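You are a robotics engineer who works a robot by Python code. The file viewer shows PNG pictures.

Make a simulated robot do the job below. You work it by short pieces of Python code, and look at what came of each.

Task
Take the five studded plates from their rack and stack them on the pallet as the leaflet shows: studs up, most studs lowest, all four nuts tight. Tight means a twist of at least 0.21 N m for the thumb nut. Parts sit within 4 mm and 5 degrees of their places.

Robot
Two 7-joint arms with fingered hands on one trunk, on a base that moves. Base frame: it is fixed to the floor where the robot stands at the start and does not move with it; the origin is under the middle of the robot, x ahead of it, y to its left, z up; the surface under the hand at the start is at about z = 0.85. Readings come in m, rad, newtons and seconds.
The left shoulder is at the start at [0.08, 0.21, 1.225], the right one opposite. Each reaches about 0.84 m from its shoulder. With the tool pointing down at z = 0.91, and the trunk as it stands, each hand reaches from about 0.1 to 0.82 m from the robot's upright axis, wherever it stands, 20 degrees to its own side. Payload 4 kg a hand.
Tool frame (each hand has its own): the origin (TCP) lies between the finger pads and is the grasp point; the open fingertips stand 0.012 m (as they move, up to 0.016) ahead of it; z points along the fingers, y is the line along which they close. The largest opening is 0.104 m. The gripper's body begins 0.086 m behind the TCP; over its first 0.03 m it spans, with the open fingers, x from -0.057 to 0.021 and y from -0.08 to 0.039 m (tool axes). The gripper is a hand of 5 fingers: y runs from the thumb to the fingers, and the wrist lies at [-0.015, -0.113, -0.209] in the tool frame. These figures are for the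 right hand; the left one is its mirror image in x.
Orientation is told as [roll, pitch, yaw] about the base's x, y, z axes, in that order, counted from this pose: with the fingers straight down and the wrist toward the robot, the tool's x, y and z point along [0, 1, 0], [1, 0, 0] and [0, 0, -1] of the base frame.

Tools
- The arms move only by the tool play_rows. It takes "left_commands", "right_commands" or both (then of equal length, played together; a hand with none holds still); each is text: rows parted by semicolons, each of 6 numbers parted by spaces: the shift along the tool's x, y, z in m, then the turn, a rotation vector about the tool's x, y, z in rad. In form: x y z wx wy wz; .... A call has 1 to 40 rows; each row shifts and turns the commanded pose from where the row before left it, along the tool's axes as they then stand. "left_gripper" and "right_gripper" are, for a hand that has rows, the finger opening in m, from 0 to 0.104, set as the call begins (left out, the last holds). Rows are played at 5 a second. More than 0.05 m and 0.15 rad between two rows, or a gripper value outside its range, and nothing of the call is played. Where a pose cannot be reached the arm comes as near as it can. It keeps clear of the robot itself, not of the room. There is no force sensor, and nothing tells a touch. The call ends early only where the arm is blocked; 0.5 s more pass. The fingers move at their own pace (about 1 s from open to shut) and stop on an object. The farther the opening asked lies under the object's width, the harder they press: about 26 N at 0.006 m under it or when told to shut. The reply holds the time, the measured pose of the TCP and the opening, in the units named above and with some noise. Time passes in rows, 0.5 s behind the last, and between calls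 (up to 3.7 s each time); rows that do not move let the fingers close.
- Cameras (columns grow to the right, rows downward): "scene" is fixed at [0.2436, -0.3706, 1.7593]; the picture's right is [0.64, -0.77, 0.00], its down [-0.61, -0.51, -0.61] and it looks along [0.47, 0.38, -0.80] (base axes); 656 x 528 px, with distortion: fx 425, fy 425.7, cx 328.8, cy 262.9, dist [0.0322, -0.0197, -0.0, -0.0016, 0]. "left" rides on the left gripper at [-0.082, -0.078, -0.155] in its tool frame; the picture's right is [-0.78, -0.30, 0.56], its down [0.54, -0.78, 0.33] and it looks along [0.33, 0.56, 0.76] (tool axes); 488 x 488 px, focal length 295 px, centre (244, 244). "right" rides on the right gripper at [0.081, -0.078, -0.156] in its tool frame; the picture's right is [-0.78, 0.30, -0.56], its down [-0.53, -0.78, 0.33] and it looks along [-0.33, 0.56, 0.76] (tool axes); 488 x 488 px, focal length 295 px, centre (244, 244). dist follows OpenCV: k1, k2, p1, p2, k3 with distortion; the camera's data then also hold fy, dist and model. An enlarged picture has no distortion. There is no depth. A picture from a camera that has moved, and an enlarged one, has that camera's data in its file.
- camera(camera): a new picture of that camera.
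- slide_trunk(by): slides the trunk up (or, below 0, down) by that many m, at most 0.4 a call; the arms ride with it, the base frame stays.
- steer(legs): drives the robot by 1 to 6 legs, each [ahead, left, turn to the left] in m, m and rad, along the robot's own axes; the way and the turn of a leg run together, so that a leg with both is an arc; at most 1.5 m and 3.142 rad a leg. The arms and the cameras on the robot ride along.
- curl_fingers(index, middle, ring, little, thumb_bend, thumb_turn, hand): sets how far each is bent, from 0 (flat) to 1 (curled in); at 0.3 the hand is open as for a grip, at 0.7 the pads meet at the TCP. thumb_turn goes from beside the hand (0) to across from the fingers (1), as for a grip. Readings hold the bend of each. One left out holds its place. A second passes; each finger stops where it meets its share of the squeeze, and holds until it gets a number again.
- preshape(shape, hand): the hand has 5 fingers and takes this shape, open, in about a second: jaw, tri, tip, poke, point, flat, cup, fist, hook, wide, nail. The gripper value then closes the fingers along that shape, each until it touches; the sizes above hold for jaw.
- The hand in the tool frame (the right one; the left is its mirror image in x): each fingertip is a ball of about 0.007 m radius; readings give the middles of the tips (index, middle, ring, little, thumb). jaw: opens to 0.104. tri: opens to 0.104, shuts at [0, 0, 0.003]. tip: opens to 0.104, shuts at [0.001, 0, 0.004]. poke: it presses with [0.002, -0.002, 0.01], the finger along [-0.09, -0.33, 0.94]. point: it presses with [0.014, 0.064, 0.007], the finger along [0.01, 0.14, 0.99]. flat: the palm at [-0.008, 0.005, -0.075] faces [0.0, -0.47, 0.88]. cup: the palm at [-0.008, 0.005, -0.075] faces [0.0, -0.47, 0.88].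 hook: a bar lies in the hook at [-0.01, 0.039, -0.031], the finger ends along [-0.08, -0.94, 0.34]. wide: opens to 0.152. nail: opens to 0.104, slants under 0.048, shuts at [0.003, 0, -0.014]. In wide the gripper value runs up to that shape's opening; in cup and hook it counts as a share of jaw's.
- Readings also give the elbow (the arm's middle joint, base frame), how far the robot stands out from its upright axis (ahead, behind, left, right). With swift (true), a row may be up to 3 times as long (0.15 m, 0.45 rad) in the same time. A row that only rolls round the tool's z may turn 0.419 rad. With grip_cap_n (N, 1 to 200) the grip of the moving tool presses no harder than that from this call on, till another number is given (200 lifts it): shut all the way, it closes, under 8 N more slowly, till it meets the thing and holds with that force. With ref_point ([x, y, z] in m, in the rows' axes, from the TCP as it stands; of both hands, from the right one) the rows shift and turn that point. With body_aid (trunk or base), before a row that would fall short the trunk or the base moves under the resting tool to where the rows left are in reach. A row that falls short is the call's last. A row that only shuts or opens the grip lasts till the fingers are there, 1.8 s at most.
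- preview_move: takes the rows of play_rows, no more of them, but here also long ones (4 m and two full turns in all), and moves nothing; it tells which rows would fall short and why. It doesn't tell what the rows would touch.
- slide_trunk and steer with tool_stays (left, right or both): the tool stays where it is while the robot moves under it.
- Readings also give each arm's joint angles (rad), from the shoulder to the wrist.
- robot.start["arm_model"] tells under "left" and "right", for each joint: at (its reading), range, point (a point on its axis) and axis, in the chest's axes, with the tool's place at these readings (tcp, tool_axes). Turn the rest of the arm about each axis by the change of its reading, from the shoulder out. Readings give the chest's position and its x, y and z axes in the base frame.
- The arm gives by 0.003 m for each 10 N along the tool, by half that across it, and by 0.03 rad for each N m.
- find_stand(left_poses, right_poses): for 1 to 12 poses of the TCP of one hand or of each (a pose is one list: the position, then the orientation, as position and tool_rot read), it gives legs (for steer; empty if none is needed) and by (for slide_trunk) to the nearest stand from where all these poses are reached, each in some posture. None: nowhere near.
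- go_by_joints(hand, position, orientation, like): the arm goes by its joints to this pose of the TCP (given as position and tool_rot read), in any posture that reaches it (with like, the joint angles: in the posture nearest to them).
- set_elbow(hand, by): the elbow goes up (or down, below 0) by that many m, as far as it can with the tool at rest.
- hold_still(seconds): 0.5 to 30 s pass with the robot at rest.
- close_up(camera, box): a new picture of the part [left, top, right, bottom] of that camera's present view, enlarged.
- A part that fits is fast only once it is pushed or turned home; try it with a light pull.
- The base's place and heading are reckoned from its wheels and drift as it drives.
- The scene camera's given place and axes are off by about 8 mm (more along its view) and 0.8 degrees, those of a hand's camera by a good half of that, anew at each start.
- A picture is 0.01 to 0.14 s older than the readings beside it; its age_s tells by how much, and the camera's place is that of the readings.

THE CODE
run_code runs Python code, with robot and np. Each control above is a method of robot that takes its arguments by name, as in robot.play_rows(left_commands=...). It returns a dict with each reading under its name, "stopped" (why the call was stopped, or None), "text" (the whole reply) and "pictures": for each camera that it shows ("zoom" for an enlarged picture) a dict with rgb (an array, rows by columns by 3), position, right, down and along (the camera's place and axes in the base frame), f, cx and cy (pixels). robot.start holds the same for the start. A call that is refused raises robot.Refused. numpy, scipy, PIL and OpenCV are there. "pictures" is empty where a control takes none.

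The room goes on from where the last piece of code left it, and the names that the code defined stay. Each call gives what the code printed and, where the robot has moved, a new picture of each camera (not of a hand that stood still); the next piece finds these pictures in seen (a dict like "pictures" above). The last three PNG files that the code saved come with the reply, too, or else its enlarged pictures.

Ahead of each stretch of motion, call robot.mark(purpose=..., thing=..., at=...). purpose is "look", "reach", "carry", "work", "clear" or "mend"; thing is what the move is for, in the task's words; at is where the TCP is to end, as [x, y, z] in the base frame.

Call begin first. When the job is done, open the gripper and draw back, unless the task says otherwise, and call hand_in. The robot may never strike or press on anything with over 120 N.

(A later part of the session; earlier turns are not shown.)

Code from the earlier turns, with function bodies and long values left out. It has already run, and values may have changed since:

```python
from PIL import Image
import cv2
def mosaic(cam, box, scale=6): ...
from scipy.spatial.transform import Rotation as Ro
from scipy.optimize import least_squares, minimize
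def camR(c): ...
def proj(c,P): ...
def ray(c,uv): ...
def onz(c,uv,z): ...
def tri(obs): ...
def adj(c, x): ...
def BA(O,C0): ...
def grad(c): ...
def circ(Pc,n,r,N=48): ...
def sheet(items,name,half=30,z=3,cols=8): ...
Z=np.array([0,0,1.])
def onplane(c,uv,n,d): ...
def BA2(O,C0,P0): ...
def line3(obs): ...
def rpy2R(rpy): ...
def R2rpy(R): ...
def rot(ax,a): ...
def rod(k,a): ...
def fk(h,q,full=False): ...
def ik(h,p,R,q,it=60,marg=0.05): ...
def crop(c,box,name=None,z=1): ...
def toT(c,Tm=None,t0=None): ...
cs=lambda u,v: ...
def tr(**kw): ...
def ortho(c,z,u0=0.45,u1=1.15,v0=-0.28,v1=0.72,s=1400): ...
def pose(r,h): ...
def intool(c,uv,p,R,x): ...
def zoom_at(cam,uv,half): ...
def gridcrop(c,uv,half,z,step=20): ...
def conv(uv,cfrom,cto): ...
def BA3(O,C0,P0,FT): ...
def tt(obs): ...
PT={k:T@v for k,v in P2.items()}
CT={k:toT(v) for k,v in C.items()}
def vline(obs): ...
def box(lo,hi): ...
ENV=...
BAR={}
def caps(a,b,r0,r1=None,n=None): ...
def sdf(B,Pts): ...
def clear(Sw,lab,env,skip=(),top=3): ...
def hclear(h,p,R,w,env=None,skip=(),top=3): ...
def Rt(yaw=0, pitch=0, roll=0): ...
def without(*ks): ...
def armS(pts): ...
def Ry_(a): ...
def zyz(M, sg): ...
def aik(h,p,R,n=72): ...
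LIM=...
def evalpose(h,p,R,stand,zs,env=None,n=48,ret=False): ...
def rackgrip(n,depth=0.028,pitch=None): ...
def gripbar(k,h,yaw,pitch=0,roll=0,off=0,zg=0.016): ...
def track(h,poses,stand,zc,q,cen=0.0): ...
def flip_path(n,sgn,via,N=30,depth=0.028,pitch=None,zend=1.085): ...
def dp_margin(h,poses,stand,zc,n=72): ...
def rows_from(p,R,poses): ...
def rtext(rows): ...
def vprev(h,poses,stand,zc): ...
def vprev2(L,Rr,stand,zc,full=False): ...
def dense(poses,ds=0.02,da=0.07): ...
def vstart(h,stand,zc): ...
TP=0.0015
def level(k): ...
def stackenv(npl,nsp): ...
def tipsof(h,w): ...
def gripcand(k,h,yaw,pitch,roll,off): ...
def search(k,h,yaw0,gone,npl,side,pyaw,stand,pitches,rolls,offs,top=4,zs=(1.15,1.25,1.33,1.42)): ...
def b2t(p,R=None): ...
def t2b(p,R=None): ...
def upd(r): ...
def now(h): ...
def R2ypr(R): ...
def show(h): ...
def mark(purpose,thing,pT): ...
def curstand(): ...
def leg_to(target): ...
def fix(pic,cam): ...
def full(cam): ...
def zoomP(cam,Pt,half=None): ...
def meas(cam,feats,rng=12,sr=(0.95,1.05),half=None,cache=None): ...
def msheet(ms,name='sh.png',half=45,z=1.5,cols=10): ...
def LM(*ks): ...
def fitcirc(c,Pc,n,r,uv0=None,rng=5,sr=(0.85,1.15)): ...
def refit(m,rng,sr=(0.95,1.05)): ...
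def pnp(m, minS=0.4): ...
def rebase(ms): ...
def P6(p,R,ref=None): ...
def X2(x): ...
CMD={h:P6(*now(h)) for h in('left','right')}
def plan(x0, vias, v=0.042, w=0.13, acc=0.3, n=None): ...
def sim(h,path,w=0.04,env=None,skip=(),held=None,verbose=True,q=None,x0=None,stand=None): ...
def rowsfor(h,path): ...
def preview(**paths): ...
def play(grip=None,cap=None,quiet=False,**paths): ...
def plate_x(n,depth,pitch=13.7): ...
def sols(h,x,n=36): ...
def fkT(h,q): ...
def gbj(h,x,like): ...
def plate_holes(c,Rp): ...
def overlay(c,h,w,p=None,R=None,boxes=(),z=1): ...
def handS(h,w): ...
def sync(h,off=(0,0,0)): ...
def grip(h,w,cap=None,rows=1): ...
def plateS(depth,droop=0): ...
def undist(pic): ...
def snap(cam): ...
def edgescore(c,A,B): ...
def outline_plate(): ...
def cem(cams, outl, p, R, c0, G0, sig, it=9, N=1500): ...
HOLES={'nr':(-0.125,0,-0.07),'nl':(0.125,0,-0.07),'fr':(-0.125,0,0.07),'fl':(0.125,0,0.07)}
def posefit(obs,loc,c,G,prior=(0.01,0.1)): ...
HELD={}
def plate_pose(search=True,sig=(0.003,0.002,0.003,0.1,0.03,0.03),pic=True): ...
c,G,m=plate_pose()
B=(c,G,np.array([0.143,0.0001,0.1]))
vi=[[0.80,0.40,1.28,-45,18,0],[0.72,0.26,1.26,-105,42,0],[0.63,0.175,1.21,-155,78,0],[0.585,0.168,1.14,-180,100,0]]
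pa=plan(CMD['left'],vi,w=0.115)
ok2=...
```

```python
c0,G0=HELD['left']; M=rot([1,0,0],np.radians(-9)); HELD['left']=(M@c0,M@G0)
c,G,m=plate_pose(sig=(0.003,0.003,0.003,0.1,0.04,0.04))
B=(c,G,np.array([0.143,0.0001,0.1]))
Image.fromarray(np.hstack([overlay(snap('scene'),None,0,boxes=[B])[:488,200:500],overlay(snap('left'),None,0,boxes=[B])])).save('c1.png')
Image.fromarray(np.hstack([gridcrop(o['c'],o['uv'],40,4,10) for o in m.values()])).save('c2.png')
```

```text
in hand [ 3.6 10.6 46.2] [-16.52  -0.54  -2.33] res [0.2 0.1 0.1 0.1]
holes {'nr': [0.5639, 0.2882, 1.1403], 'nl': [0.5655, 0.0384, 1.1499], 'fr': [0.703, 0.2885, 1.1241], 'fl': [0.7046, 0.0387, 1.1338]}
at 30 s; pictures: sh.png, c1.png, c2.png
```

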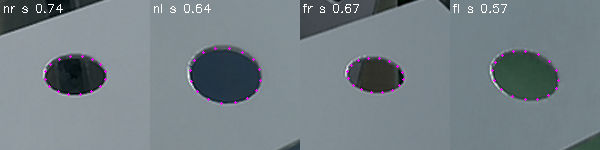

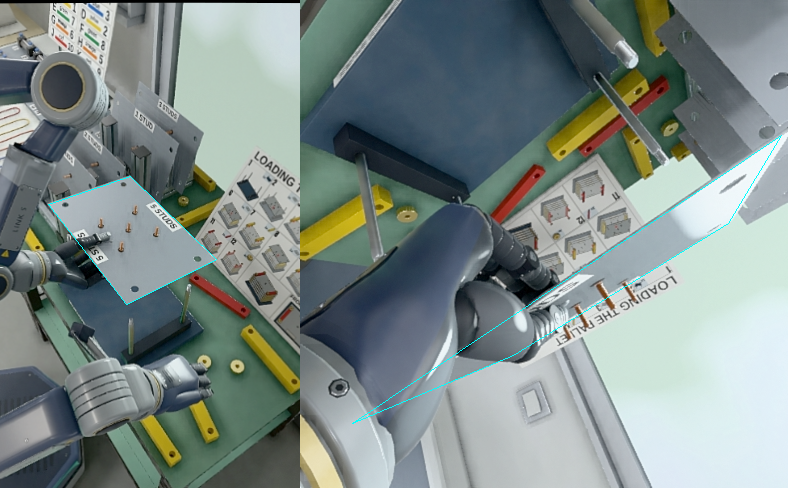

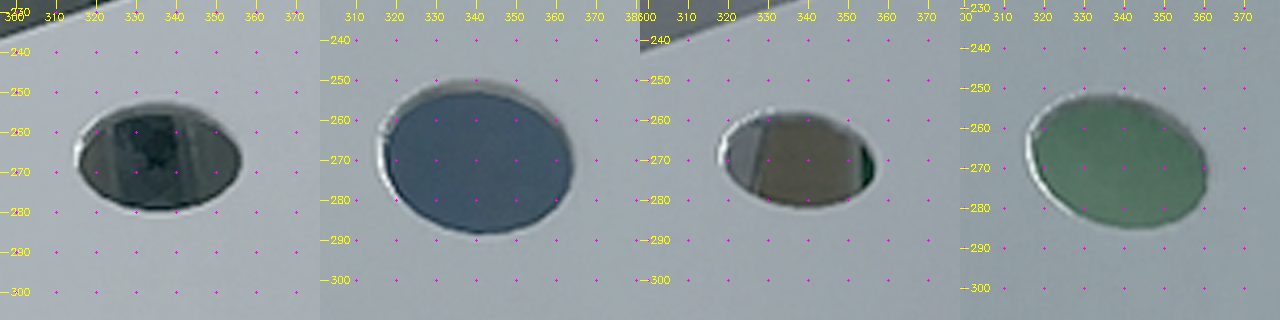

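```python
GPL=np.array([[0,-1,0],[0,0,-1],[1,0,0]],float).T
PC=np.mean([PT[k] for k in('NL','NR','FL','FR')],0)
def tool_for(h,c,G):
    c0,G0=HELD[h]; R=G@G0.T; return P6(c-R@c0,R,ref=CMD[h])
def plate_at(z,tilt=0): return tool_for('left',np.array([PC[0],PC[1],z]),rot([0,1,0],np.radians(tilt))@GPL)
sync('left'); x=plate_at(1.057); print(CMD['left'],x)
pa=plan(CMD['left'],[np.r_[x,0.5]]); sim('left',pa,0.002)
if preview(left=pa):
    mark('carry','5-stud plate',x); r=play(left=pa)
    c,G,m=plate_pose(search=False)
def hand_over(c,h,w,z=1.5):
    im=overlay(c,None,0,z=z); p,R=now(h); S,lab=handS(h,w); m_=np.zeros(im.shape[:2],np.uint8)
    for s in S:
        q=p+R@s[:3]
        if (q-c['position'])@c['along']>0.07: cv2.fillPoly(m_,[((proj(c,circ(q,q-c['position'],s[3],20))+.5)*z).astype(np.int32)],255)
    cv2.drawContours(im,cv2.findContours(m_,cv2.RETR_LIST,cv2.CHAIN_APPROX_NONE)[0],-1,(255,0,255),1); return im
z1=zoomP('scene',now('left')[0]+[-0.04,0,-0.02]); z2=zoomP('left',now('left')[0]+[-0.02,0,-0.02],half=80)
Image.fromarray(np.hstack([hand_over(z1,'left',0.0,1.2)[:585],hand_over(z2,'left',0.0,1.2)[:585]])).save('c1.png')
```

```text
[   0.5869    0.1671    1.1395 -180.1051   99.8997   -0.1241] [   0.583     0.1704    1.0541 -180.2017  106.5152   -2.3759]
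left 6 rows; ikerr 0.0001 margins [1.33, 0.66, 0.04, 0.81, 1.94, 0.17, 2.73] 
  q [-0.54, 1.24, -2.53, 1.45, 0.86, -1.81, -0.24] elbow [0.53 0.2  1.34] 
   [(0.0725, 'postNR', 'little', 4), (0.0967, 'postNL', 'index', 6), (0.1203, 'blkR', 'little', 6), (0.1212, 'pallet', 'palm', 6)]
preview: every row is in reach
["left joints allow a turn about the tool's z of: [1.047, -1.047]"]
left t 31.2 [0.5823 0.1693 1.055 ] [179.9  106.6   -2.45] w 0.0 q [-0.54, 1.25, -2.53, 1.48, 0.87, -1.83, -0.22] elbow [0.53 0.19 1.34]
   err mm [-0.7 -1.1  0.9] deg [ 0.07 -0.09  0.1 ]
in hand [ 3.4 10.3 47.3] [-16.42  -0.39  -2.45] res [0.2 0.1 0.2 0.1]
holes {'nr': [0.5607, 0.2908, 1.0582], 'nl': [0.5604, 0.0408, 1.0583], 'fr': [0.7007, 0.2906, 1.0586], 'fl': [0.7004, 0.0406, 1.0587]}
at 31 s; pictures: scene, left, sh.png, c1.png
```

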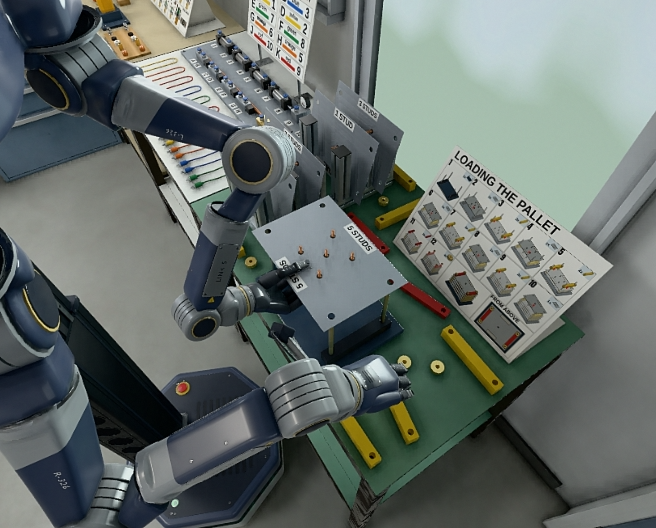

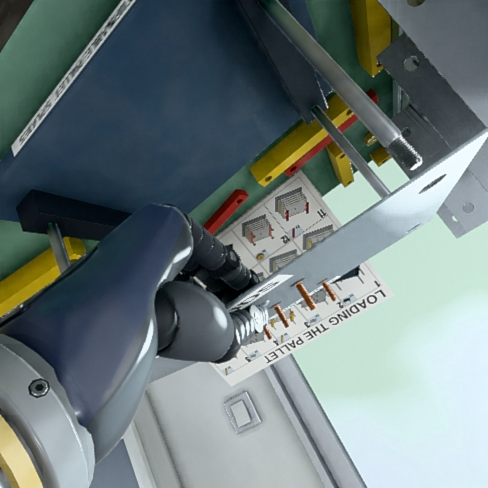

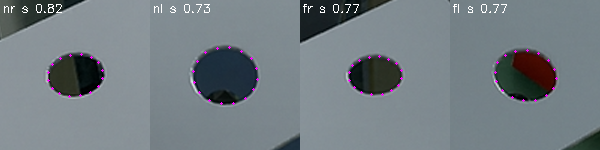

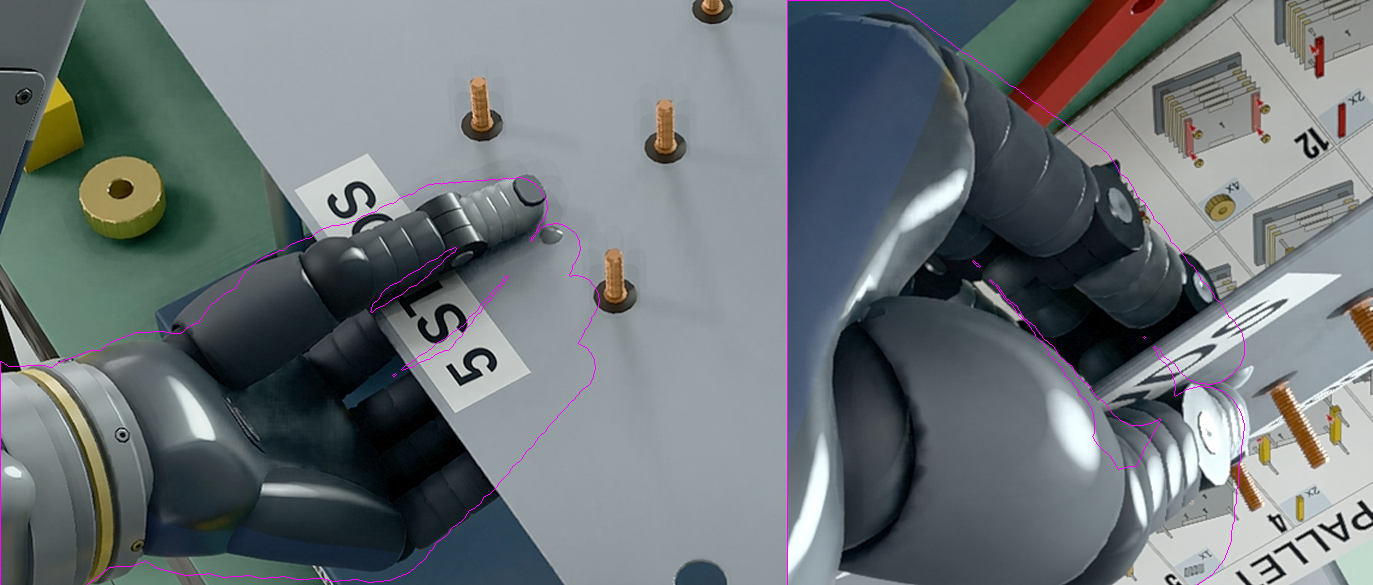

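```python
sync('left'); x=plate_at(1.03); x1=plate_at(1.05)
pa=plan(CMD['left'],[np.r_[x1,0.25],np.r_[x,0.25]])
mark('carry','5-stud plate',x); r=play(left=pa)
def postview(z,cam='scene',name='c1.png',half=55,zz=2.5):
    ims=[]
    for k in('NL','FL','NR','FR'):
        q=np.r_[PT[k][:2],z]; c=zoomP(cam,q)
        if c is not None:
            uv=proj(c,q); M=np.array([[zz,0,zz*(half-uv[0])],[0,zz,zz*(half-uv[1])]]); ims.append(cv2.warpAffine(c['rgb'],M,(int(2*half*zz),)*2,flags=cv2.INTER_CUBIC))
    im=(255*(np.hstack(ims)/255.)**0.75).astype(np.uint8); Image.fromarray(im).save(name)
postview(1.033)
```

```text
["left joints allow a turn about the tool's z of: [1.047, -1.222]"]
left t 32.4 [0.5819 0.1707 1.0285] [-179.84  106.51   -2.27] w 0.0 q [-0.56, 1.18, -2.54, 1.38, 0.85, -1.79, -0.22] elbow [0.52 0.2  1.32]
   err mm [-0.2  0.5  1.8] deg [-0.2  -0.09  0.19]
at 32 s; pictures: scene, left, c1.png
```

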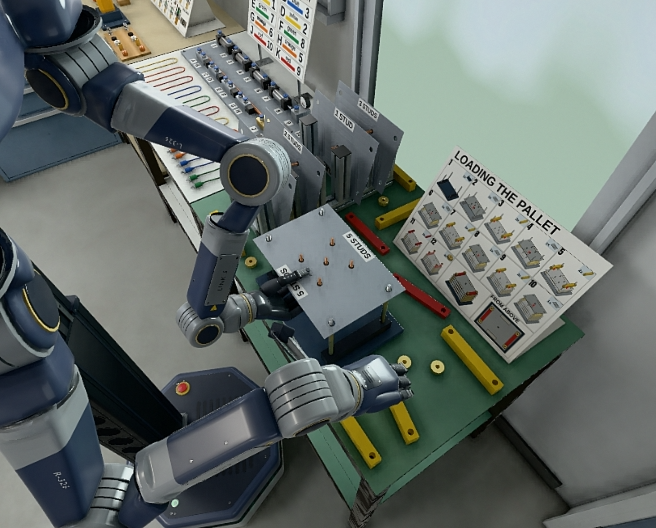

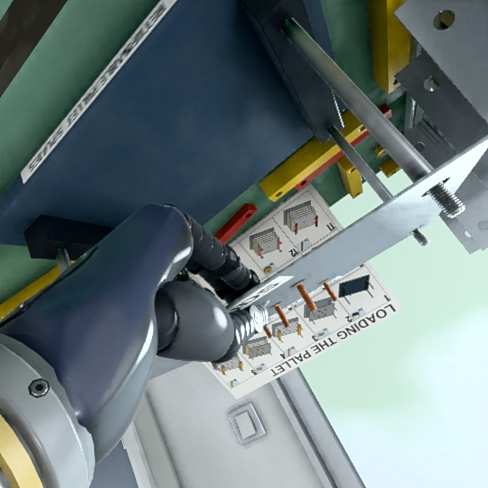

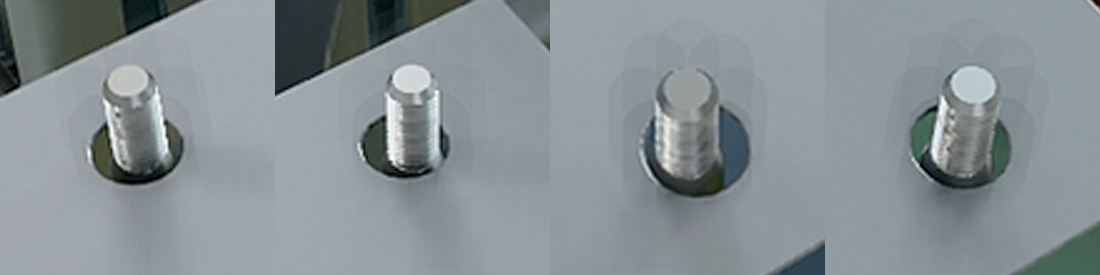

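```python
sync('left')
def plate_tcpz(ztcp,tilt):
    x=plate_at(1.0,tilt); x[2]=ztcp; return x
seat=level(0)
xa=plate_tcpz(seat+0.06,1); xb=plate_tcpz(seat+0.0305,7)
pa=plan(CMD['left'],[np.r_[xa,0.45],np.r_[xb,0.25]]); sim('left',pa,0.002)
xc=xb.copy(); xc[4]=89; xc[5]=0; xc[0]+=0.0
xd=xc+[-0.01,0,0.007,0,0,0]; xe=xc+[-0.09,0,0.007,0,0,0]
if preview(left=list(pa)+[xc,xd,xe]):
    mark('carry','5-stud plate',xb); r=play(left=pa)
    c,G,m=plate_pose(search=False)
    postview(xb[2],name='c1.png')
```

```text
left 9 rows; ikerr 0.0002 margins [1.24, 1.0, 0.01, 1.01, 2.02, 0.23, 2.71] 
  q [-0.61, 0.97, -2.55, 1.05, 0.8, -1.54, -0.29] elbow [0.5  0.21 1.26] 
   [(0.0024, 'pallet', 'middle', 9), (0.0224, 'table', 'middle', 9), (0.0646, 'blkR', 'little', 8), (0.0737, 'postNR', 'little', 3)]
preview: every row is in reach
["left joints allow a turn about the tool's z of: [0.873, -2.094]"]
left t 34.5 [0.5814 0.1713 0.9264] [179.86  99.27  -2.55] w 0.0 q [-0.44, 0.86, -2.36, 1.06, 0.51, -1.65, -0.41] elbow [0.52 0.25 1.24]
   err mm [-0.6  1.1 -1.5] deg [0.1  0.15 0.21]
in hand [ 4.7 11.8 47.5] [-16.7   -0.29  -1.26] res [0. 0. 0. 0.]
holes {'nr': [0.5605, 0.2912, 0.9341], 'nl': [0.5611, 0.0413, 0.9284], 'fr': [0.6993, 0.292, 0.916], 'fl': [0.6999, 0.042, 0.9104]}
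at 35 s; pictures: scene, left, sh.png, c1.png
```

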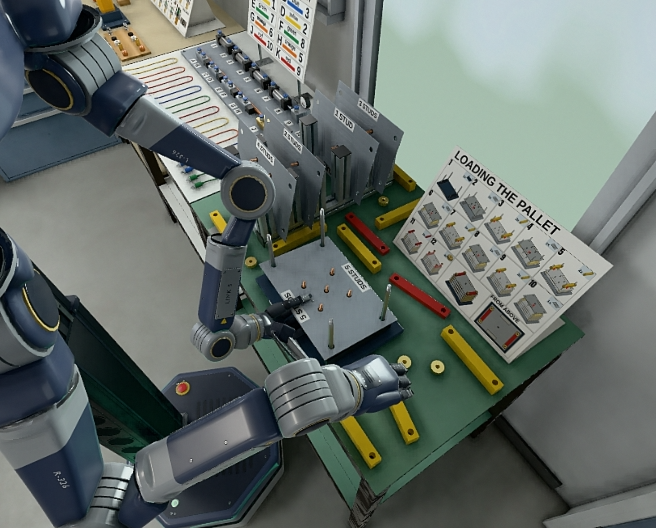

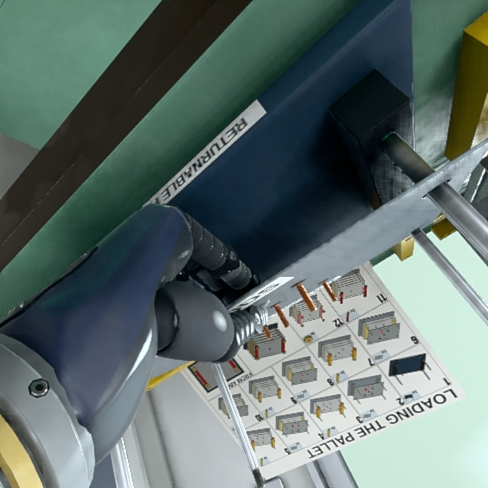

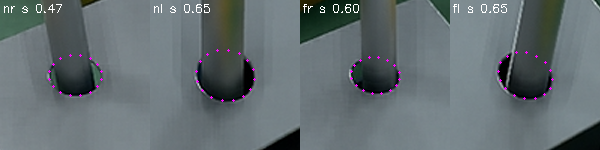

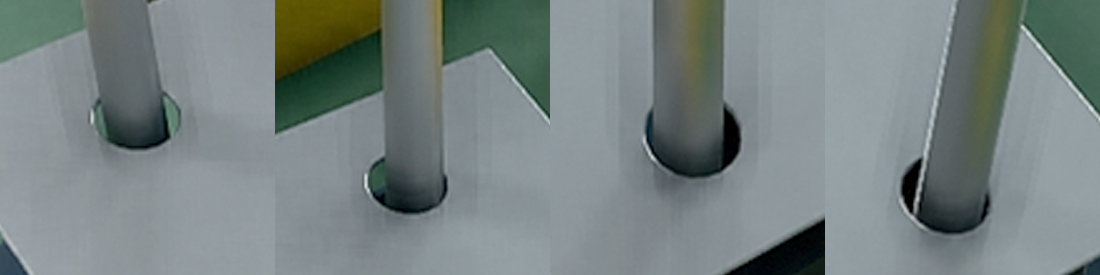

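```python
sync('left')
xc=CMD['left'].copy(); xc[2]=seat+0.0295; xc[4]=89; xc[5]=-1
mark('carry','5-stud plate',xc)
r=play(left=plan(CMD['left'],[np.r_[xc,0.5]]),grip={'left':0.016}); print(r['left_fingertips'])
postview(seat+0.01,name='c2.png',half=80,zz=1.8)
```

```text
["left joints allow a turn about the tool's z of: [1.222, -2.269]"]
left t 36.0 [0.5813 0.1715 0.9268] [179.36  89.02  -1.1 ] w 0.022 q [-0.26, 0.92, -2.33, 1.25, 0.46, -1.57, -0.47] elbow [0.55 0.28 1.25]
   err mm [-0.2  0.3 -0.1] deg [ 0.1  -0.02 -0.5 ]
[[-0.0062, 0.0184, 0.0023], [0.0104, 0.0193, 0.0038], [0.0282, 0.0177, 0.0007], [0.0421, 0.0188, -0.0118], [0.0005, -0.0155, 0.0032]]
at 36 s; pictures: scene, left, c2.png
```

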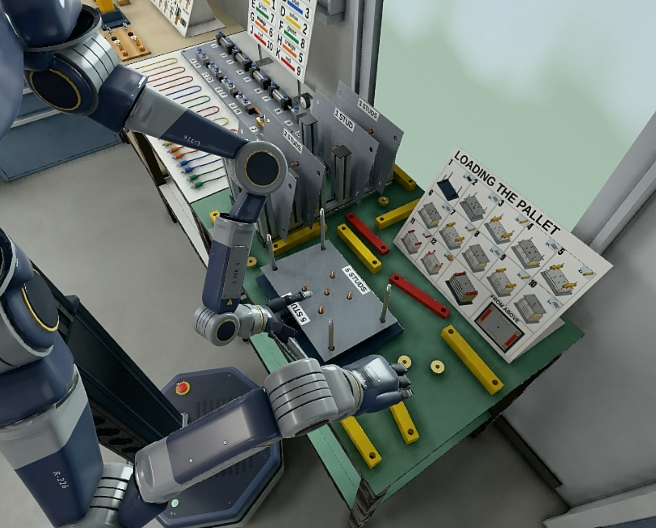

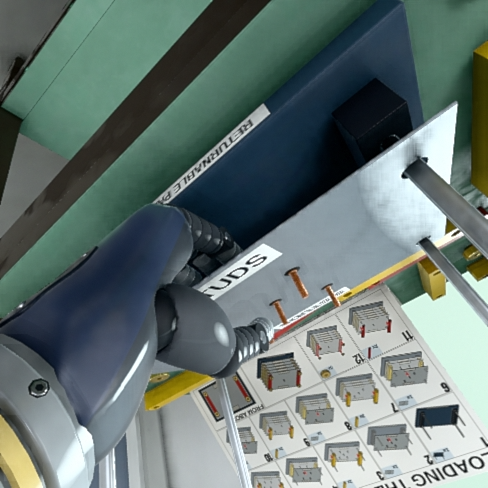

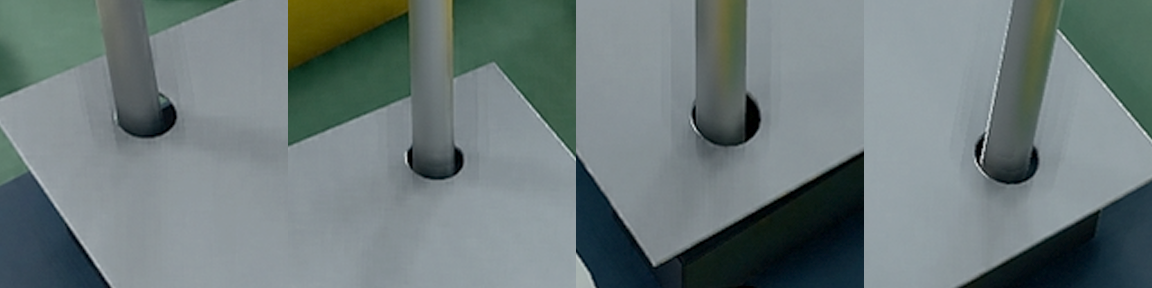

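```python
x0=CMD['left'].copy()
xd=x0+[-0.004,0,0.007,0,0,0]; xd[5]=0; xe=xd+[-0.09,0,0.0,0,0,0]
pa=plan(x0,[np.r_[xd,0.15],np.r_[xd+[-0.05,0,0,0,0,0],0.35],np.r_[xe,0.6]]); print(len(pa),pa[:5,:3])
if preview(left=pa):
    mark('clear','5-stud plate',xe); r=play(left=pa,grip={'left':0.078})
def seated(k,pic=True):
    c=np.array([PC[0],PC[1],level(k)+TP/2]); G=GPL
    m=meas('scene',{a:(c+G@np.array(v),Z,0.007) for a,v in HOLES.items()},rng=10)
    # corners give a cleaner check
    c2,G2,rs=posefit(list(m.items()),HOLES,c,G); print('plate',((c2-c)*1000).round(1),np.degrees(Ro.from_matrix(G2@G.T).as_rotvec()).round(2),np.abs(rs).max(1).round(1))
    z=zoomP('scene',c,half=110); Image.fromarray(overlay(z,None,0,boxes=[(c,G,np.array([0.143,0.0001,0.1]))],z=1.3)).save('c1.png')
seated(0)
```

```text
8 [[0.5796 0.1713 0.9315]
 [0.5734 0.1713 0.9339]
 [0.5594 0.1713 0.9339]
 [0.5451 0.1713 0.9339]
 [0.5308 0.1713 0.9339]]
preview: every row is in reach
["left joints allow a turn about the tool's z of: [1.222, -2.094]"]
left t 38.8 [0.4875 0.1708 0.9343] [179.31  89.05  -0.13] w 0.0781 q [-0.49, 0.82, -2.17, 1.25, 0.48, -1.76, -0.38] elbow [0.51 0.26 1.22]
   err mm [ 0.1 -0.5  0.4] deg [ 0.13 -0.05 -0.55]
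plate [ 0.8 -0.3  1. ] [-0.04 -0.04  0.23] [0.1 0.  0.1 0. ]
at 39 s; pictures: scene, left, c1.png
```

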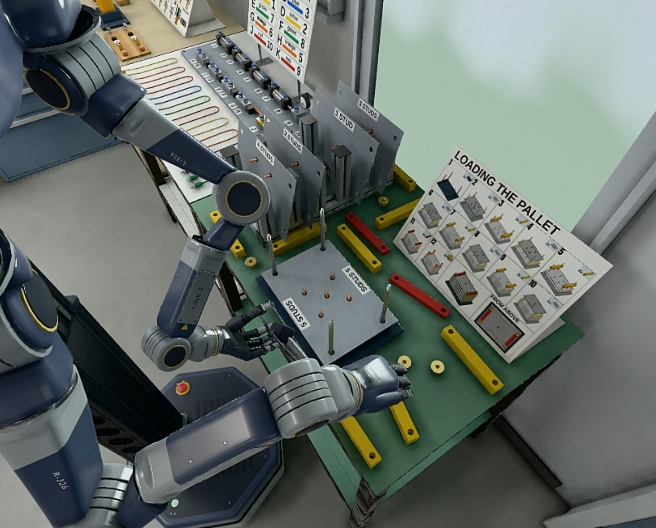

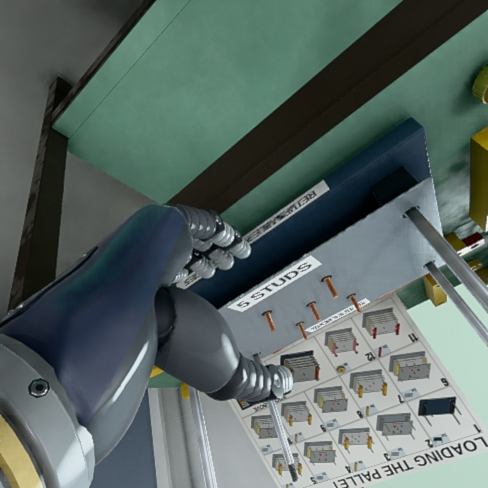

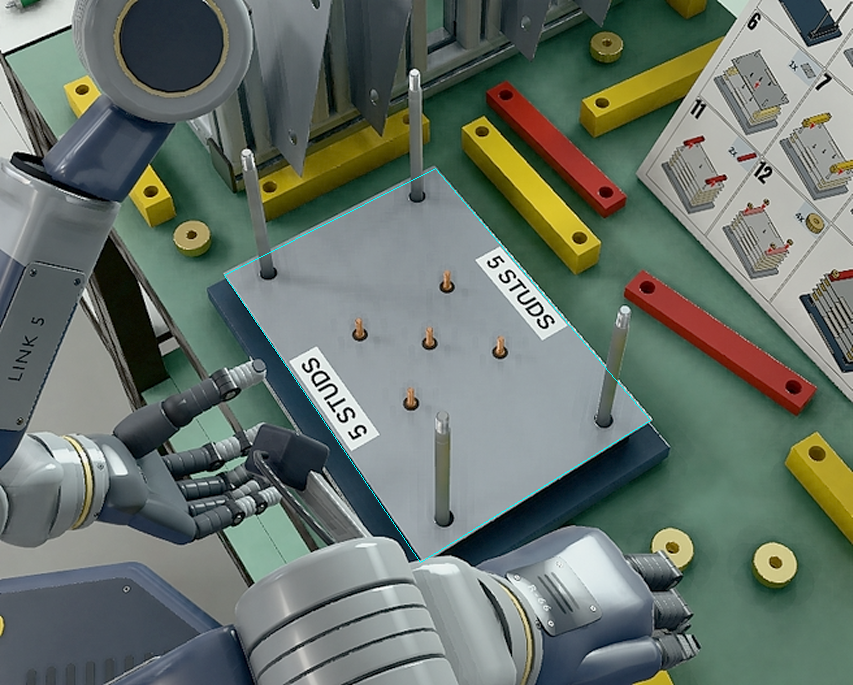

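```python
ENV.update(stackenv(1,0))
def bar_x(k,h,yaw,pitch=0,roll=0,off=0,dz=0):
    p,R,hz,ok=gripcand(k,h,yaw,pitch,roll,off); return np.r_[p+[0,0,dz],yaw,pitch,roll]
def up(x,d,s=None):
    x=np.array(x[:6],float); x[2]+=d
    return x if s is None else np.r_[x,s]
search('Y1','left',0,[],1,'L',-90,curstand()[0],(0,5),(0,5,8,10),(-0.02,-0.015,-0.008,0),zs=(1.42,))
gL=bar_x('Y1','left',0,0,8,-0.01); gR=bar_x('Y8','right',0,0,0,0.011); print(gL,gR)
sync('left'); sync('right')
paL=plan(CMD['left'],[[0.47,0.22,0.985,-152,58,0],[0.46,0.35,0.985,-90,18,0],[0.50,0.47,0.965,-22,2,5],up(gL,0.045),np.r_[gL,0.35]])
paR=plan(CMD['right'],[up(gR,0.045),np.r_[gR,0.35]],n=len(paL))
sim('left',paL,0.046,skip=('Y1','table')); sim('right',paR,0.046,skip=('Y8','table')); preview(left=paL,right=paR)
```

```text
Y1 left 0 (0, 8, 0, (0.0128, 'railF', 'middle'), (0.0134, 'upR0', 'wrist'), np.int64(3)) ik 0.34 1.42
Y1 left 0 (0, 5, -0.008, (0.0127, 'railF', 'middle'), (0.0136, 'upR0', 'wrist'), np.int64(3)) ik 0.34 1.42
Y1 left 0 (0, 10, 0, (0.0129, 'railF', 'middle'), (0.013, 'upR0', 'wrist'), np.int64(3)) ik 0.35 1.42
Y1 left 0 (0, 8, -0.008, (0.0128, 'railF', 'middle'), (0.0134, 'upR0', 'wrist'), np.int64(3)) ik 0.35 1.42
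[0.5237 0.4945 0.868  0.     0.     8.    ] [ 0.5157 -0.0907  0.8678  0.      0.      0.    ]
left 34 rows; ikerr 0.0842 margins [0.0, 0.81, 0.0, 0.35, 2.11, 0.25, 1.64] 
  q [1.87, 0.95, -2.57, 1.75, -0.04, -0.93, 1.33] elbow [0.38 0.68 1.26] 
   [(0.0123, 'railF', 'middle', 34), (0.0305, 'railR', 'index', 34), (0.0305, 'upR0', 'middle', 28), (0.0336, 'pl0', 'middle', 1)]
right 34 rows; ikerr 0.0002 margins [0.02, 1.27, 0.71, 0.66, 2.23, 0.63, 2.34] 
  q [1.82, 0.14, -1.82, 1.38, 0.53, -0.8, -0.66] elbow [0.14 0.03 1.12] 
   [(0.0428, 'Y7', 'ring', 34), (0.0851, 'pallet', 'index', 33), (0.0972, 'pl0', 'index', 33), (0.1018, 'blkR', 'index', 33)]
preview: left hand would fall short: row 26 (row 26: the arm would meet the robot's body; short by 0.006 m and 0.052 rad; another posture of the arm reaches the last pose; with body_aid the robot looks for a place from which the rows are in reach)
at 39 s; pictures: scene
```

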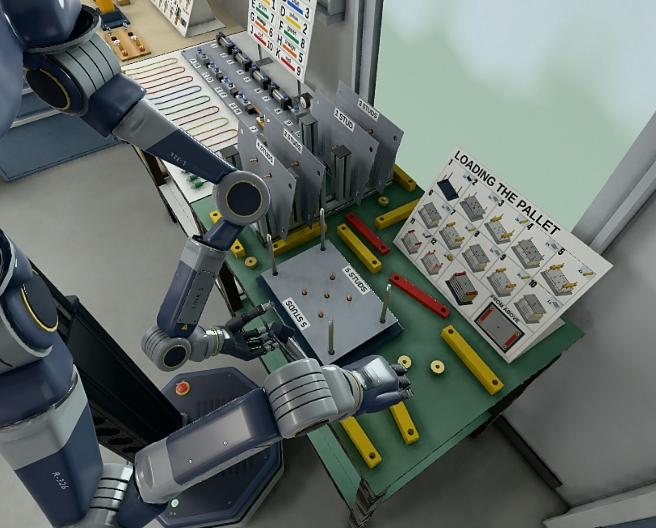

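```python
for pi,ro,off in[(0,8,-0.01),(10,8,-0.01),(15,10,-0.015),(15,18,-0.02),(20,10,-0.015)]:
    g=bar_x('Y1','left',0,pi,ro,off); Q,E=sols('left',g,72); mg=np.minimum(Q-LIM[:,0],LIM[:,1]-Q).min(1)
    for nm,sel in(('front',(Q[:,1]>0)&(Q[:,2]<0)&(Q[:,5]<0)),('back',(Q[:,1]<0)&(Q[:,5]<0))):
        if sel.any(): i=np.where(sel)[0][mg[sel].argmax()]; print(pi,ro,off,nm,mg[i].round(2),Q[i].round(2),E[i].round(2))
    print('    ',gripcand('Y1','left',0,pi,ro,off)[2].round(4),hclear('left',*X2(g),0.046,skip=('Y1','table')))
```

```text
0 8 -0.01 back 0.48 [ 1.23 -0.67 -0.01  1.77  0.63 -0.62 -1.27] [0.22 0.29 1.2 ]
     [0.0138 0.0162 0.0224 0.0384 0.0158] [(0.0123, 'railF', 'middle'), (0.0305, 'railR', 'index'), (0.0322, 'upR0', 'index')]
10 8 -0.01 back 0.56 [ 0.89 -0.59  0.01  1.8   0.15 -0.73 -0.58] [0.19 0.35 1.18]
     [0.0107 0.013  0.0192 0.035  0.0193] [(0.0036, 'railF', 'middle'), (0.0223, 'upR0', 'index'), (0.0261, 'railR', 'index')]
15 10 -0.015 back 0.6 [ 0.71 -0.55  0.01  1.8  -0.06 -0.83 -0.28] [0.19 0.38 1.18]
     [0.0089 0.0118 0.0185 0.0344 0.0211] [(-0.0003, 'railF', 'middle'), (0.013, 'upR0', 'index'), (0.0196, 'railR', 'index')]
15 18 -0.02 back 0.59 [ 0.41 -0.57  0.    1.79 -0.4  -0.87  0.17] [0.18 0.44 1.18]
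     [0.0087 0.0139 0.0227 0.0402 0.0213] [(-0.0, 'railF', 'middle'), (0.0083, 'upR0', 'palm'), (0.0137, 'railR', 'index')]
20 10 -0.015 back 0.66 [ 0.75 -0.49 -0.03  1.79 -0.11 -0.97 -0.27] [0.21 0.38 1.16]
     [0.0085 0.0115 0.018  0.0336 0.0243] [(-0.0022, 'railF', 'middle'), (0.009, 'upR0', 'index'), (0.0179, 'railR', 'index')]
at 39 s; pictures: none, as the robot has not moved
```

```python
search('Y1','left',-180,[],1,'L',-90,curstand()[0],(0,4,8,12,16),(-10,0,10),(-0.02,-0.01,0),zs=(1.42,),top=8)
for pi,ro in[(8,0),(12,0),(12,8)]:
    gL=bar_x('Y1','left',-180,pi,ro,-0.011)
    paL=plan(CMD['left'],[[0.465,0.25,0.98,-180,62,0],[0.49,0.44,0.975,-180,22,ro],up(gL,0.045),np.r_[gL,0.35]])
    q=sim('left',paL,0.046,skip=('Y1','table')); preview(left=paL)
```

```text
Y1 left -180 (16, 0, -0.01, (0.0125, 'upL0', 'cam'), (0.0202, 'studs', 'middle'), np.int64(3)) ik 0.38 1.42
Y1 left -180 (16, 10, 0, (0.0124, 'upL0', 'cam'), (0.0214, 'studs', 'middle'), np.int64(3)) ik 0.37 1.42
Y1 left -180 (16, 0, -0.02, (0.0125, 'upL0', 'cam'), (0.0202, 'studs', 'middle'), np.int64(3)) ik 0.42 1.42
Y1 left -180 (16, 10, -0.01, (0.0088, 'upL0', 'wrist'), (0.0148, 'postNL', 'palm'), np.int64(3)) ik 0.31 1.42
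Y1 left -180 (16, 0, 0, (0.0071, 'upR0', 'wrist'), (0.0115, 'postFL', 'palm'), np.int64(3)) ik 0.32 1.42
Y1 left -180 (16, 10, -0.02, (0.0022, 'upL0', 'wrist'), (0.0048, 'postNL', 'palm'), np.int64(3)) ik 0.26 1.42
left 18 rows; ikerr 0.0002 margins [0.52, 0.7, 0.0, 0.37, 1.19, 0.25, 0.49] 
  q [1.35, 1.21, -2.57, 1.47, 1.61, -0.97, -2.51] elbow [0.53 0.66 1.33] 
   [(-0.0128, 'upL0', 'cam', 18), (0.0052, 'upR0', 'wrist', 18), (0.0172, 'railF', 'thumb', 18), (0.0217, 'P4', 'wrist', 18)]
preview: every row is in reach
left 18 rows; ikerr 0.0002 margins [0.46, 0.71, 0.0, 0.37, 1.32, 0.25, 0.56] 
  q [1.41, 1.2, -2.57, 1.53, 1.48, -0.94, -2.44] elbow [0.51 0.67 1.33] 
   [(-0.0003, 'upL0', 'cam', 18), (0.0087, 'upR0', 'wrist', 18), (0.0193, 'railF', 'thumb', 18), (0.035, 'pl0', 'middle', 1)]
preview: every row is in reach
left 18 rows; ikerr 0.0073 margins [0.17, 0.84, 0.0, 0.35, 1.36, 0.25, 0.31] 
  q [1.62, 1.14, -2.46, 1.5, 1.47, -1.03, -2.7] elbow [0.45 0.69 1.31] 
   [(0.0008, 'upL0', 'cam', 17), (0.0193, 'railF', 'thumb', 18), (0.0331, 'upR0', 'wrist', 18), (0.035, 'pl0', 'middle', 1)]
preview: every row is in reach
at 39 s; pictures: scene
```

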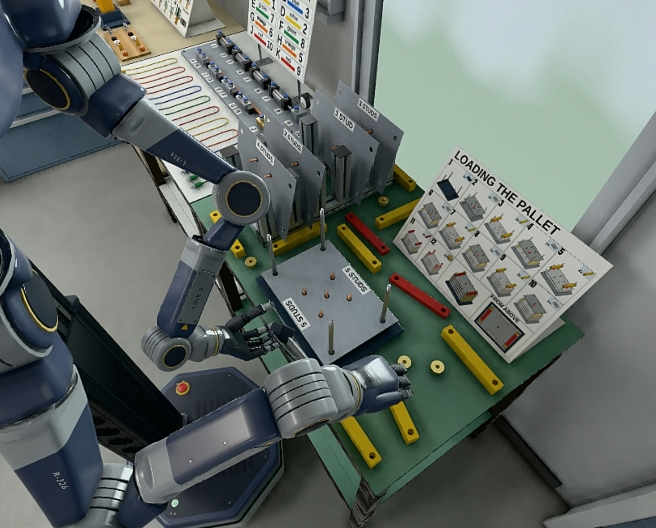

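```python
gL=bar_x('Y1','left',-180,15,0,-0.013,dz=0.002); print(gL,gripcand('Y1','left',-180,15,0,-0.013)[2]+0.002)
gL[:2]+=[-0.0005,0]
paL=plan(CMD['left'],[[0.475,0.26,0.975,-180,62,0],[0.505,0.45,0.96,-180,26,0],up(gL,0.05),up(gL,0.028,0.4)])
paR=plan(CMD['right'],[up(gR,0.06),up(gR,0.028,0.4)],n=len(paL))
sim('left',list(paL)+[gL],0.04,skip=('Y1','table')); sim('right',paR,0.04,skip=('Y8','table'))
if preview(left=list(paL)+[gL],right=list(paR)+[gR]):
    mark('reach','yellow spacer',gL); r=play(left=paL,right=paR,grip={'left':0.040,'right':0.040})
    m1=meas('left',LM('Y1a','Y1b'),rng=40); m2=meas('right',LM('Y8a','Y8b','Y7a'),rng=40); msheet([m1,m2],half=60)
    for m in(m1,m2): print({k:((onz(o['c'],o['uv'],o['P'][2])-o['P'])*1000).round(1).tolist() for k,o in m.items()})
```

```text
[   0.5237    0.5175    0.8697 -180.       15.        0.    ] [0.0113 0.0113 0.0152 0.0287 0.0227]
left 16 rows; ikerr 0.0051 margins [0.24, 0.88, 0.0, 0.4, 1.55, 0.25, 0.58] 
  q [1.58, 1.13, -2.49, 1.58, 1.27, -1.04, -2.43] elbow [0.46 0.69 1.31] 
   [(0.0101, 'upL0', 'cam', 16), (0.016, 'upR0', 'wrist', 16), (0.0231, 'railF', 'thumb', 16), (0.0351, 'pl0', 'middle', 1)]
right 15 rows; ikerr 0.0002 margins [0.02, 1.26, 0.71, 0.66, 2.23, 0.63, 2.41] 
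  q [1.85, 0.16, -1.85, 1.48, 0.5, -0.87, -0.59] elbow [0.13 0.02 1.12] 
   [(0.0553, 'Y7', 'ring', 15), (0.0883, 'pallet', 'index', 15), (0.1003, 'pl0', 'index', 15), (0.1045, 'postNR', 'palm', 10)]
preview: every row is in reach
["left joints allow a turn about the tool's z of: [2.094, -2.443]", "right joints allow a turn about the tool's z of: [1.745, -2.967]"]
left t 45.6 [0.523  0.5179 0.8967] [-179.55   14.95    0.44] w 0.0375 q [-1.02, -0.75, 0.96, 1.67, 0.79, -1.6, -2.73] elbow [0.32 0.64 1.21]
   err mm [-0.2  0.4 -1. ] deg [-0.44  0.04  0.45]
right t 45.6 [ 0.5151 -0.0911  0.896 ] [-0.02 -0.11 -0.11] w 0.0409 q [1.6, 0.39, -1.88, 1.49, 0.57, -0.75, -0.31] elbow [ 0.11 -0.05  1.15]
   err mm [-0.7 -0.5  0.2] deg [-0.11 -0.11 -0.02]
{'Y1a': [3.8, 1.0, 0.0], 'Y1b': [-5.7, -1.4, 0.0]}
{'Y8a': [-1.1, 1.4, 0.0], 'Y8b': [-0.4, -0.7, 0.0], 'Y7a': [-1.0, 1.0, 0.0]}
at 46 s; pictures: scene, right, left, sh.png
```

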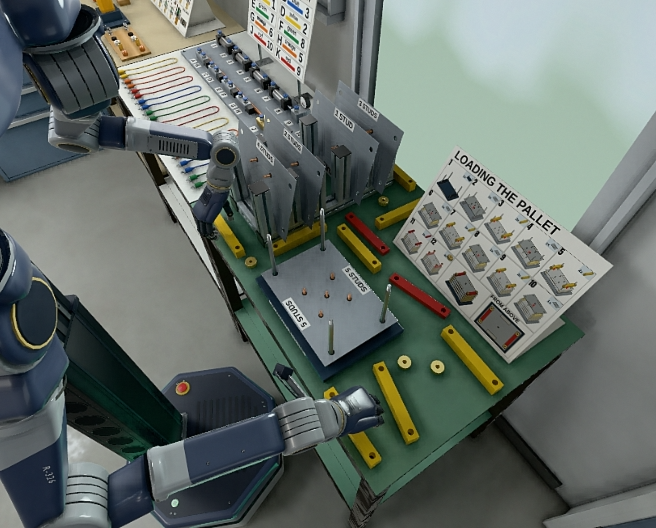

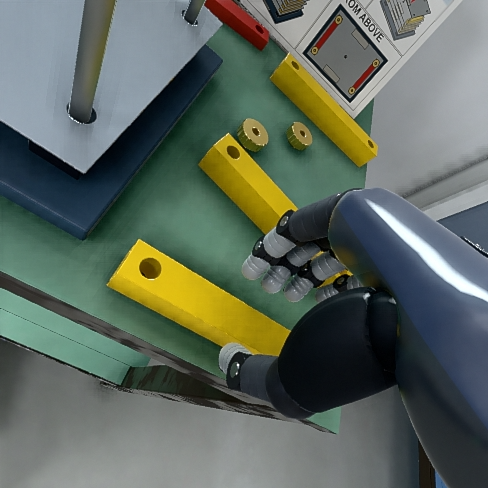

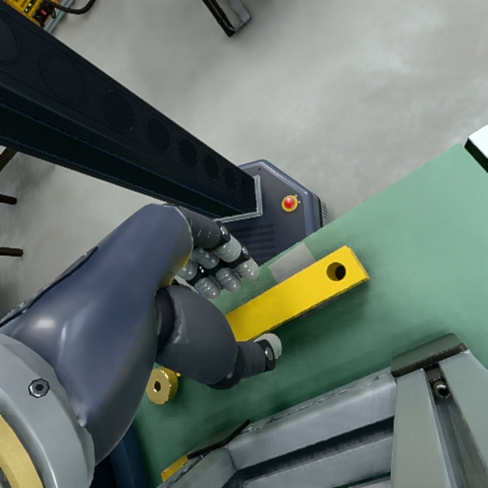

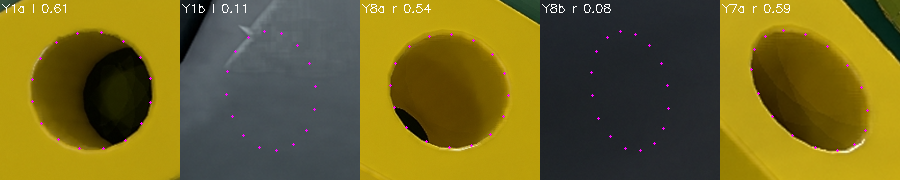

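```python
ms=meas('scene',LM('Y1b','Y8b','N1','Y7a'),rng=12); print({k:((onz(o['c'],o['uv'],o['P'][2])-o['P'])*1000).round(1).tolist()+[round(float(o['s']),2)] for k,o in ms.items()})
p,R=now('left')
z=zoomP('scene',p+[0,0,0.02]); zl=zoomP('left',p+[0,0.02,0],half=100)
Image.fromarray(np.hstack([overlay(z,'left',0,boxes=[BAR['Y1']],z=1.2)[:585],overlay(zl,'left',0,boxes=[BAR['Y1']],z=1.2)[:585]])).save('c1.png')
```

```text
{'Y1b': [-0.0, -0.1, 0.0, 0.65], 'Y8b': [0.0, -0.0, 0.0, 0.63], 'N1': [0.1, 0.0, 0.0, 0.63], 'Y7a': [0.1, 0.0, 0.0, 0.65]}
at 46 s; pictures: c1.png
```

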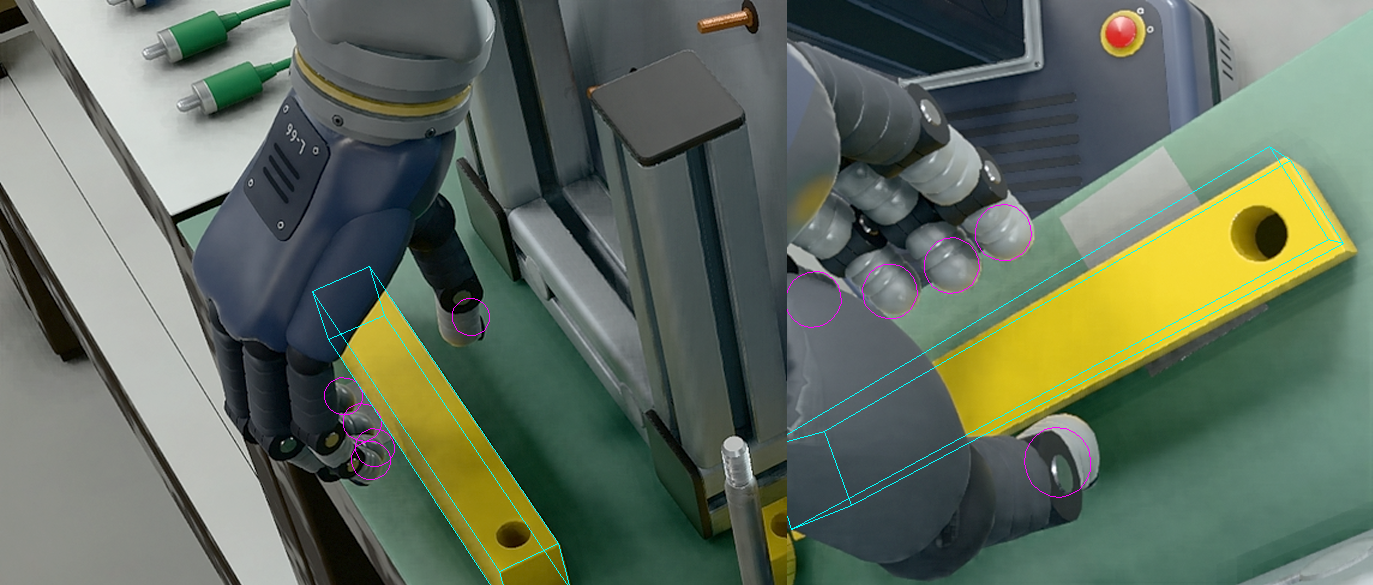

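```python
OFF={'left':np.array([-0.0035,-0.001,0]),'right':np.array([0.001,-0.0012,0])}
sync('left',OFF['left']); sync('right',OFF['right'])
paL=plan(CMD['left'],[np.r_[gL,0.35]]); paR=plan(CMD['right'],[np.r_[gR,0.35]],n=len(paL))
mark('reach','yellow spacer',gL); r=play(left=paL,right=paR)
def grip2(w,cap=None,rows=1,hands=('left','right')):
    kw={}
    for h in hands: kw[h+'_commands']='; '.join(['0 0 0 0 0 0']*rows); kw[h+'_gripper']=float(w)
    if cap: kw['grip_cap_n']=cap
    r=upd(robot.play_rows(**kw))
    for h in hands: show(h); print('   tips',r[h+'_fingertips'])
    return r
r=grip2(0.0)
```

```text
["left joints allow a turn about the tool's z of: [2.094, -2.443]", "right joints allow a turn about the tool's z of: [1.571, -2.793]"]
left t 46.5 [0.5277 0.519  0.8689] [-179.94   15.13    0.  ] w 0.0375 q [-1.05, -0.71, 0.94, 1.57, 0.76, -1.53, -2.75] elbow [0.33 0.63 1.2 ]
   err mm [ 4.5  1.4 -0.8] deg [ 0.   -0.13  0.06]
right t 46.5 [ 0.5153 -0.0882  0.8669] [-0.02 -0.06  0.  ] w 0.0409 q [1.56, 0.37, -1.88, 1.39, 0.58, -0.66, -0.34] elbow [ 0.11 -0.05  1.14]
   err mm [-0.4  2.4 -0.9] deg [-0.   -0.06 -0.02]
left t 48.0 [0.5274 0.5186 0.8692] [179.97  15.13  -0.11] w 0.0173 q [-1.05, -0.71, 0.94, 1.58, 0.76, -1.53, -2.75] elbow [0.33 0.63 1.2 ]
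   tips [[-0.0055, 0.0168, 0.0048], [0.0126, 0.0171, 0.0043], [0.0265, 0.0155, 0.0], [0.0431, 0.0135, -0.0119], [-0.002, -0.0169, 0.0032]]
right t 48.0 [ 0.5152 -0.0887  0.8674] [-0.02 -0.06 -0.11] w 0.0176 q [1.57, 0.37, -1.88, 1.39, 0.58, -0.66, -0.34] elbow [ 0.11 -0.05  1.14]
   tips [[0.006, 0.0147, 0.0042], [-0.0102, 0.0138, 0.0036], [-0.0274, 0.0133, 0.001], [-0.0437, 0.0125, -0.0116], [0.0009, -0.0187, 0.003]]
at 48 s; pictures: scene, right, left
```

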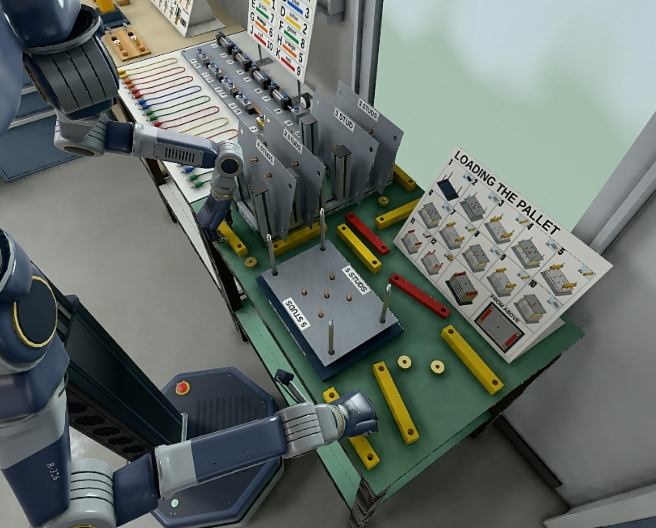

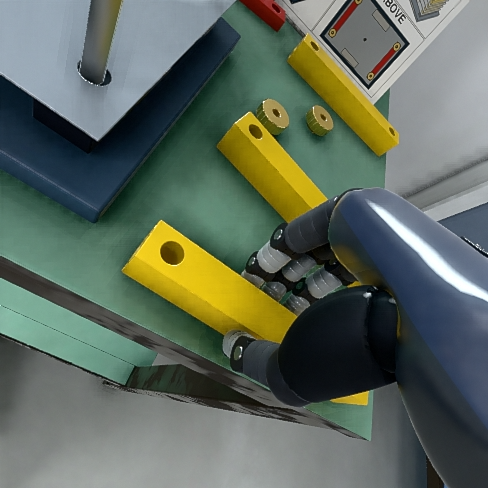

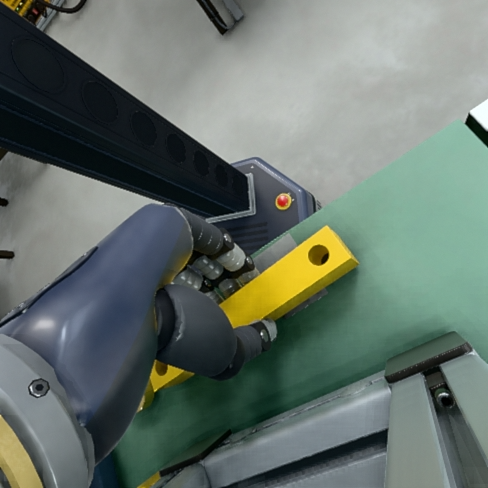

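```python
def bar_outline(dim,G=None,c=None,campos=None):
    a,b,h=dim; A=[];D=[]
    sg=None if G is None else G.T@(campos-c)
    def vis(ax,s): return True if sg is None else sg[ax]*s>dim[ax]
    for ax in range(3):
        o=[i for i in range(3) if i!=ax]
        for s0 in(-1,1):
            for s1 in(-1,1):
                if not(vis(o[0],s0) or vis(o[1],s1)): continue
                for t in np.linspace(-0.9,0.9,20 if ax==0 else 7):
                    p=np.zeros(3); p[ax]=t*dim[ax]; p[o[0]]=s0*dim[o[0]]; p[o[1]]=s1*dim[o[1]]; A.append(p); D.append(np.eye(3)[ax])
    for x in(-0.07,0.07):
        for t in np.linspace(0,2*np.pi,24,endpoint=False): A.append((x+0.006*np.cos(t),0.006*np.sin(t),h)); D.append((-np.sin(t),np.cos(t),0))
    A=np.array(A); return A,A+1e-3*np.array(D)
def colmask(c,col):
    hsv=cv2.cvtColor(c['rgb'],cv2.COLOR_RGB2HSV)
    m=((hsv[...,0]>17)&(hsv[...,0]<35)&(hsv[...,1]>140)&(hsv[...,2]>35)) if col=='Y' else (((hsv[...,0]<8)|(hsv[...,0]>170))&(hsv[...,1]>130)&(hsv[...,2]>25))
    return m.astype(np.uint8)
def prep(c,col,sig):
    im=cv2.GaussianBlur(np.log(c['rgb'].astype(np.float32)+20),(0,0),sig); m=cv2.dilate(colmask(c,col),np.ones((int(2*sig)*2+1,)*2,np.uint8))[...,None]
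    d=dict(c); d['_g']=(cv2.Sobel(im,cv2.CV_32F,1,0,ksize=3)/8*m*sig,cv2.Sobel(im,cv2.CV_32F,0,1,ksize=3)/8*m*sig); return d
def cembar(cams,dim,c,G,sig,it=8,N=800):
    outs=[bar_outline(dim,G,c,k['position']) for k in cams]; mu=np.zeros(6); sg=np.array(sig,float); rs=np.random.RandomState(0); Cv=np.diag(sg**2); best=(-1,mu)
    for i in range(it):
        X=rs.multivariate_normal(mu,Cv,N*(3 if i==0 else 1)); X[0]=best[1]; M=G@Ro.from_rotvec(X[:,3:]).as_matrix(); o=c+X[:,:3]@G.T; s=0
        for k,(A,B) in zip(cams,outs): s=s+edgescore(k,np.einsum('nij,kj->nki',M,A)+o[:,None],np.einsum('nij,kj->nki',M,B)+o[:,None])
        ix=np.argsort(-s)[:40]; best=(s[ix[0]],X[ix[0]]); mu=X[ix[:10]].mean(0); Cv=np.cov((X[ix]-mu).T)*1.2+np.diag((sg*0.02)**2)
    return c+G@best[1][:3],G@Ro.from_rotvec(best[1][3:]).as_matrix(),best[0]
# size from the start mosaic
c,G,_=BAR['Y8']; k=prep(CT['S'],'Y',1.0); best=[]
for a in np.arange(0.081,0.086,0.0005):
    for b in np.arange(0.010,0.0135,0.00025):
        A,B=bar_outline((a,b,0.014),G,c,k['position']); best.append((edgescore(k,(c+A@G.T)[None],(c+B@G.T)[None])[0],a,b))
print(max(best))
c,G,_=BAR['R2']; k=prep(CT['S'],'R',1.0); best=[]
for a in np.arange(0.081,0.086,0.0005):
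    for b in np.arange(0.010,0.0135,0.00025):
        A,B=bar_outline((a,b,0.007),G,c,k['position']); best.append((edgescore(k,(c+A@G.T)[None],(c+B@G.T)[None])[0],a,b))
print(max(best))
```

```text
(np.float64(0.27635396115075295), np.float64(0.084), np.float64(0.012000000000000002))
(np.float64(0.2828603895917561), np.float64(0.084), np.float64(0.012000000000000002))
at 48 s; pictures: none, as the robot has not moved
```

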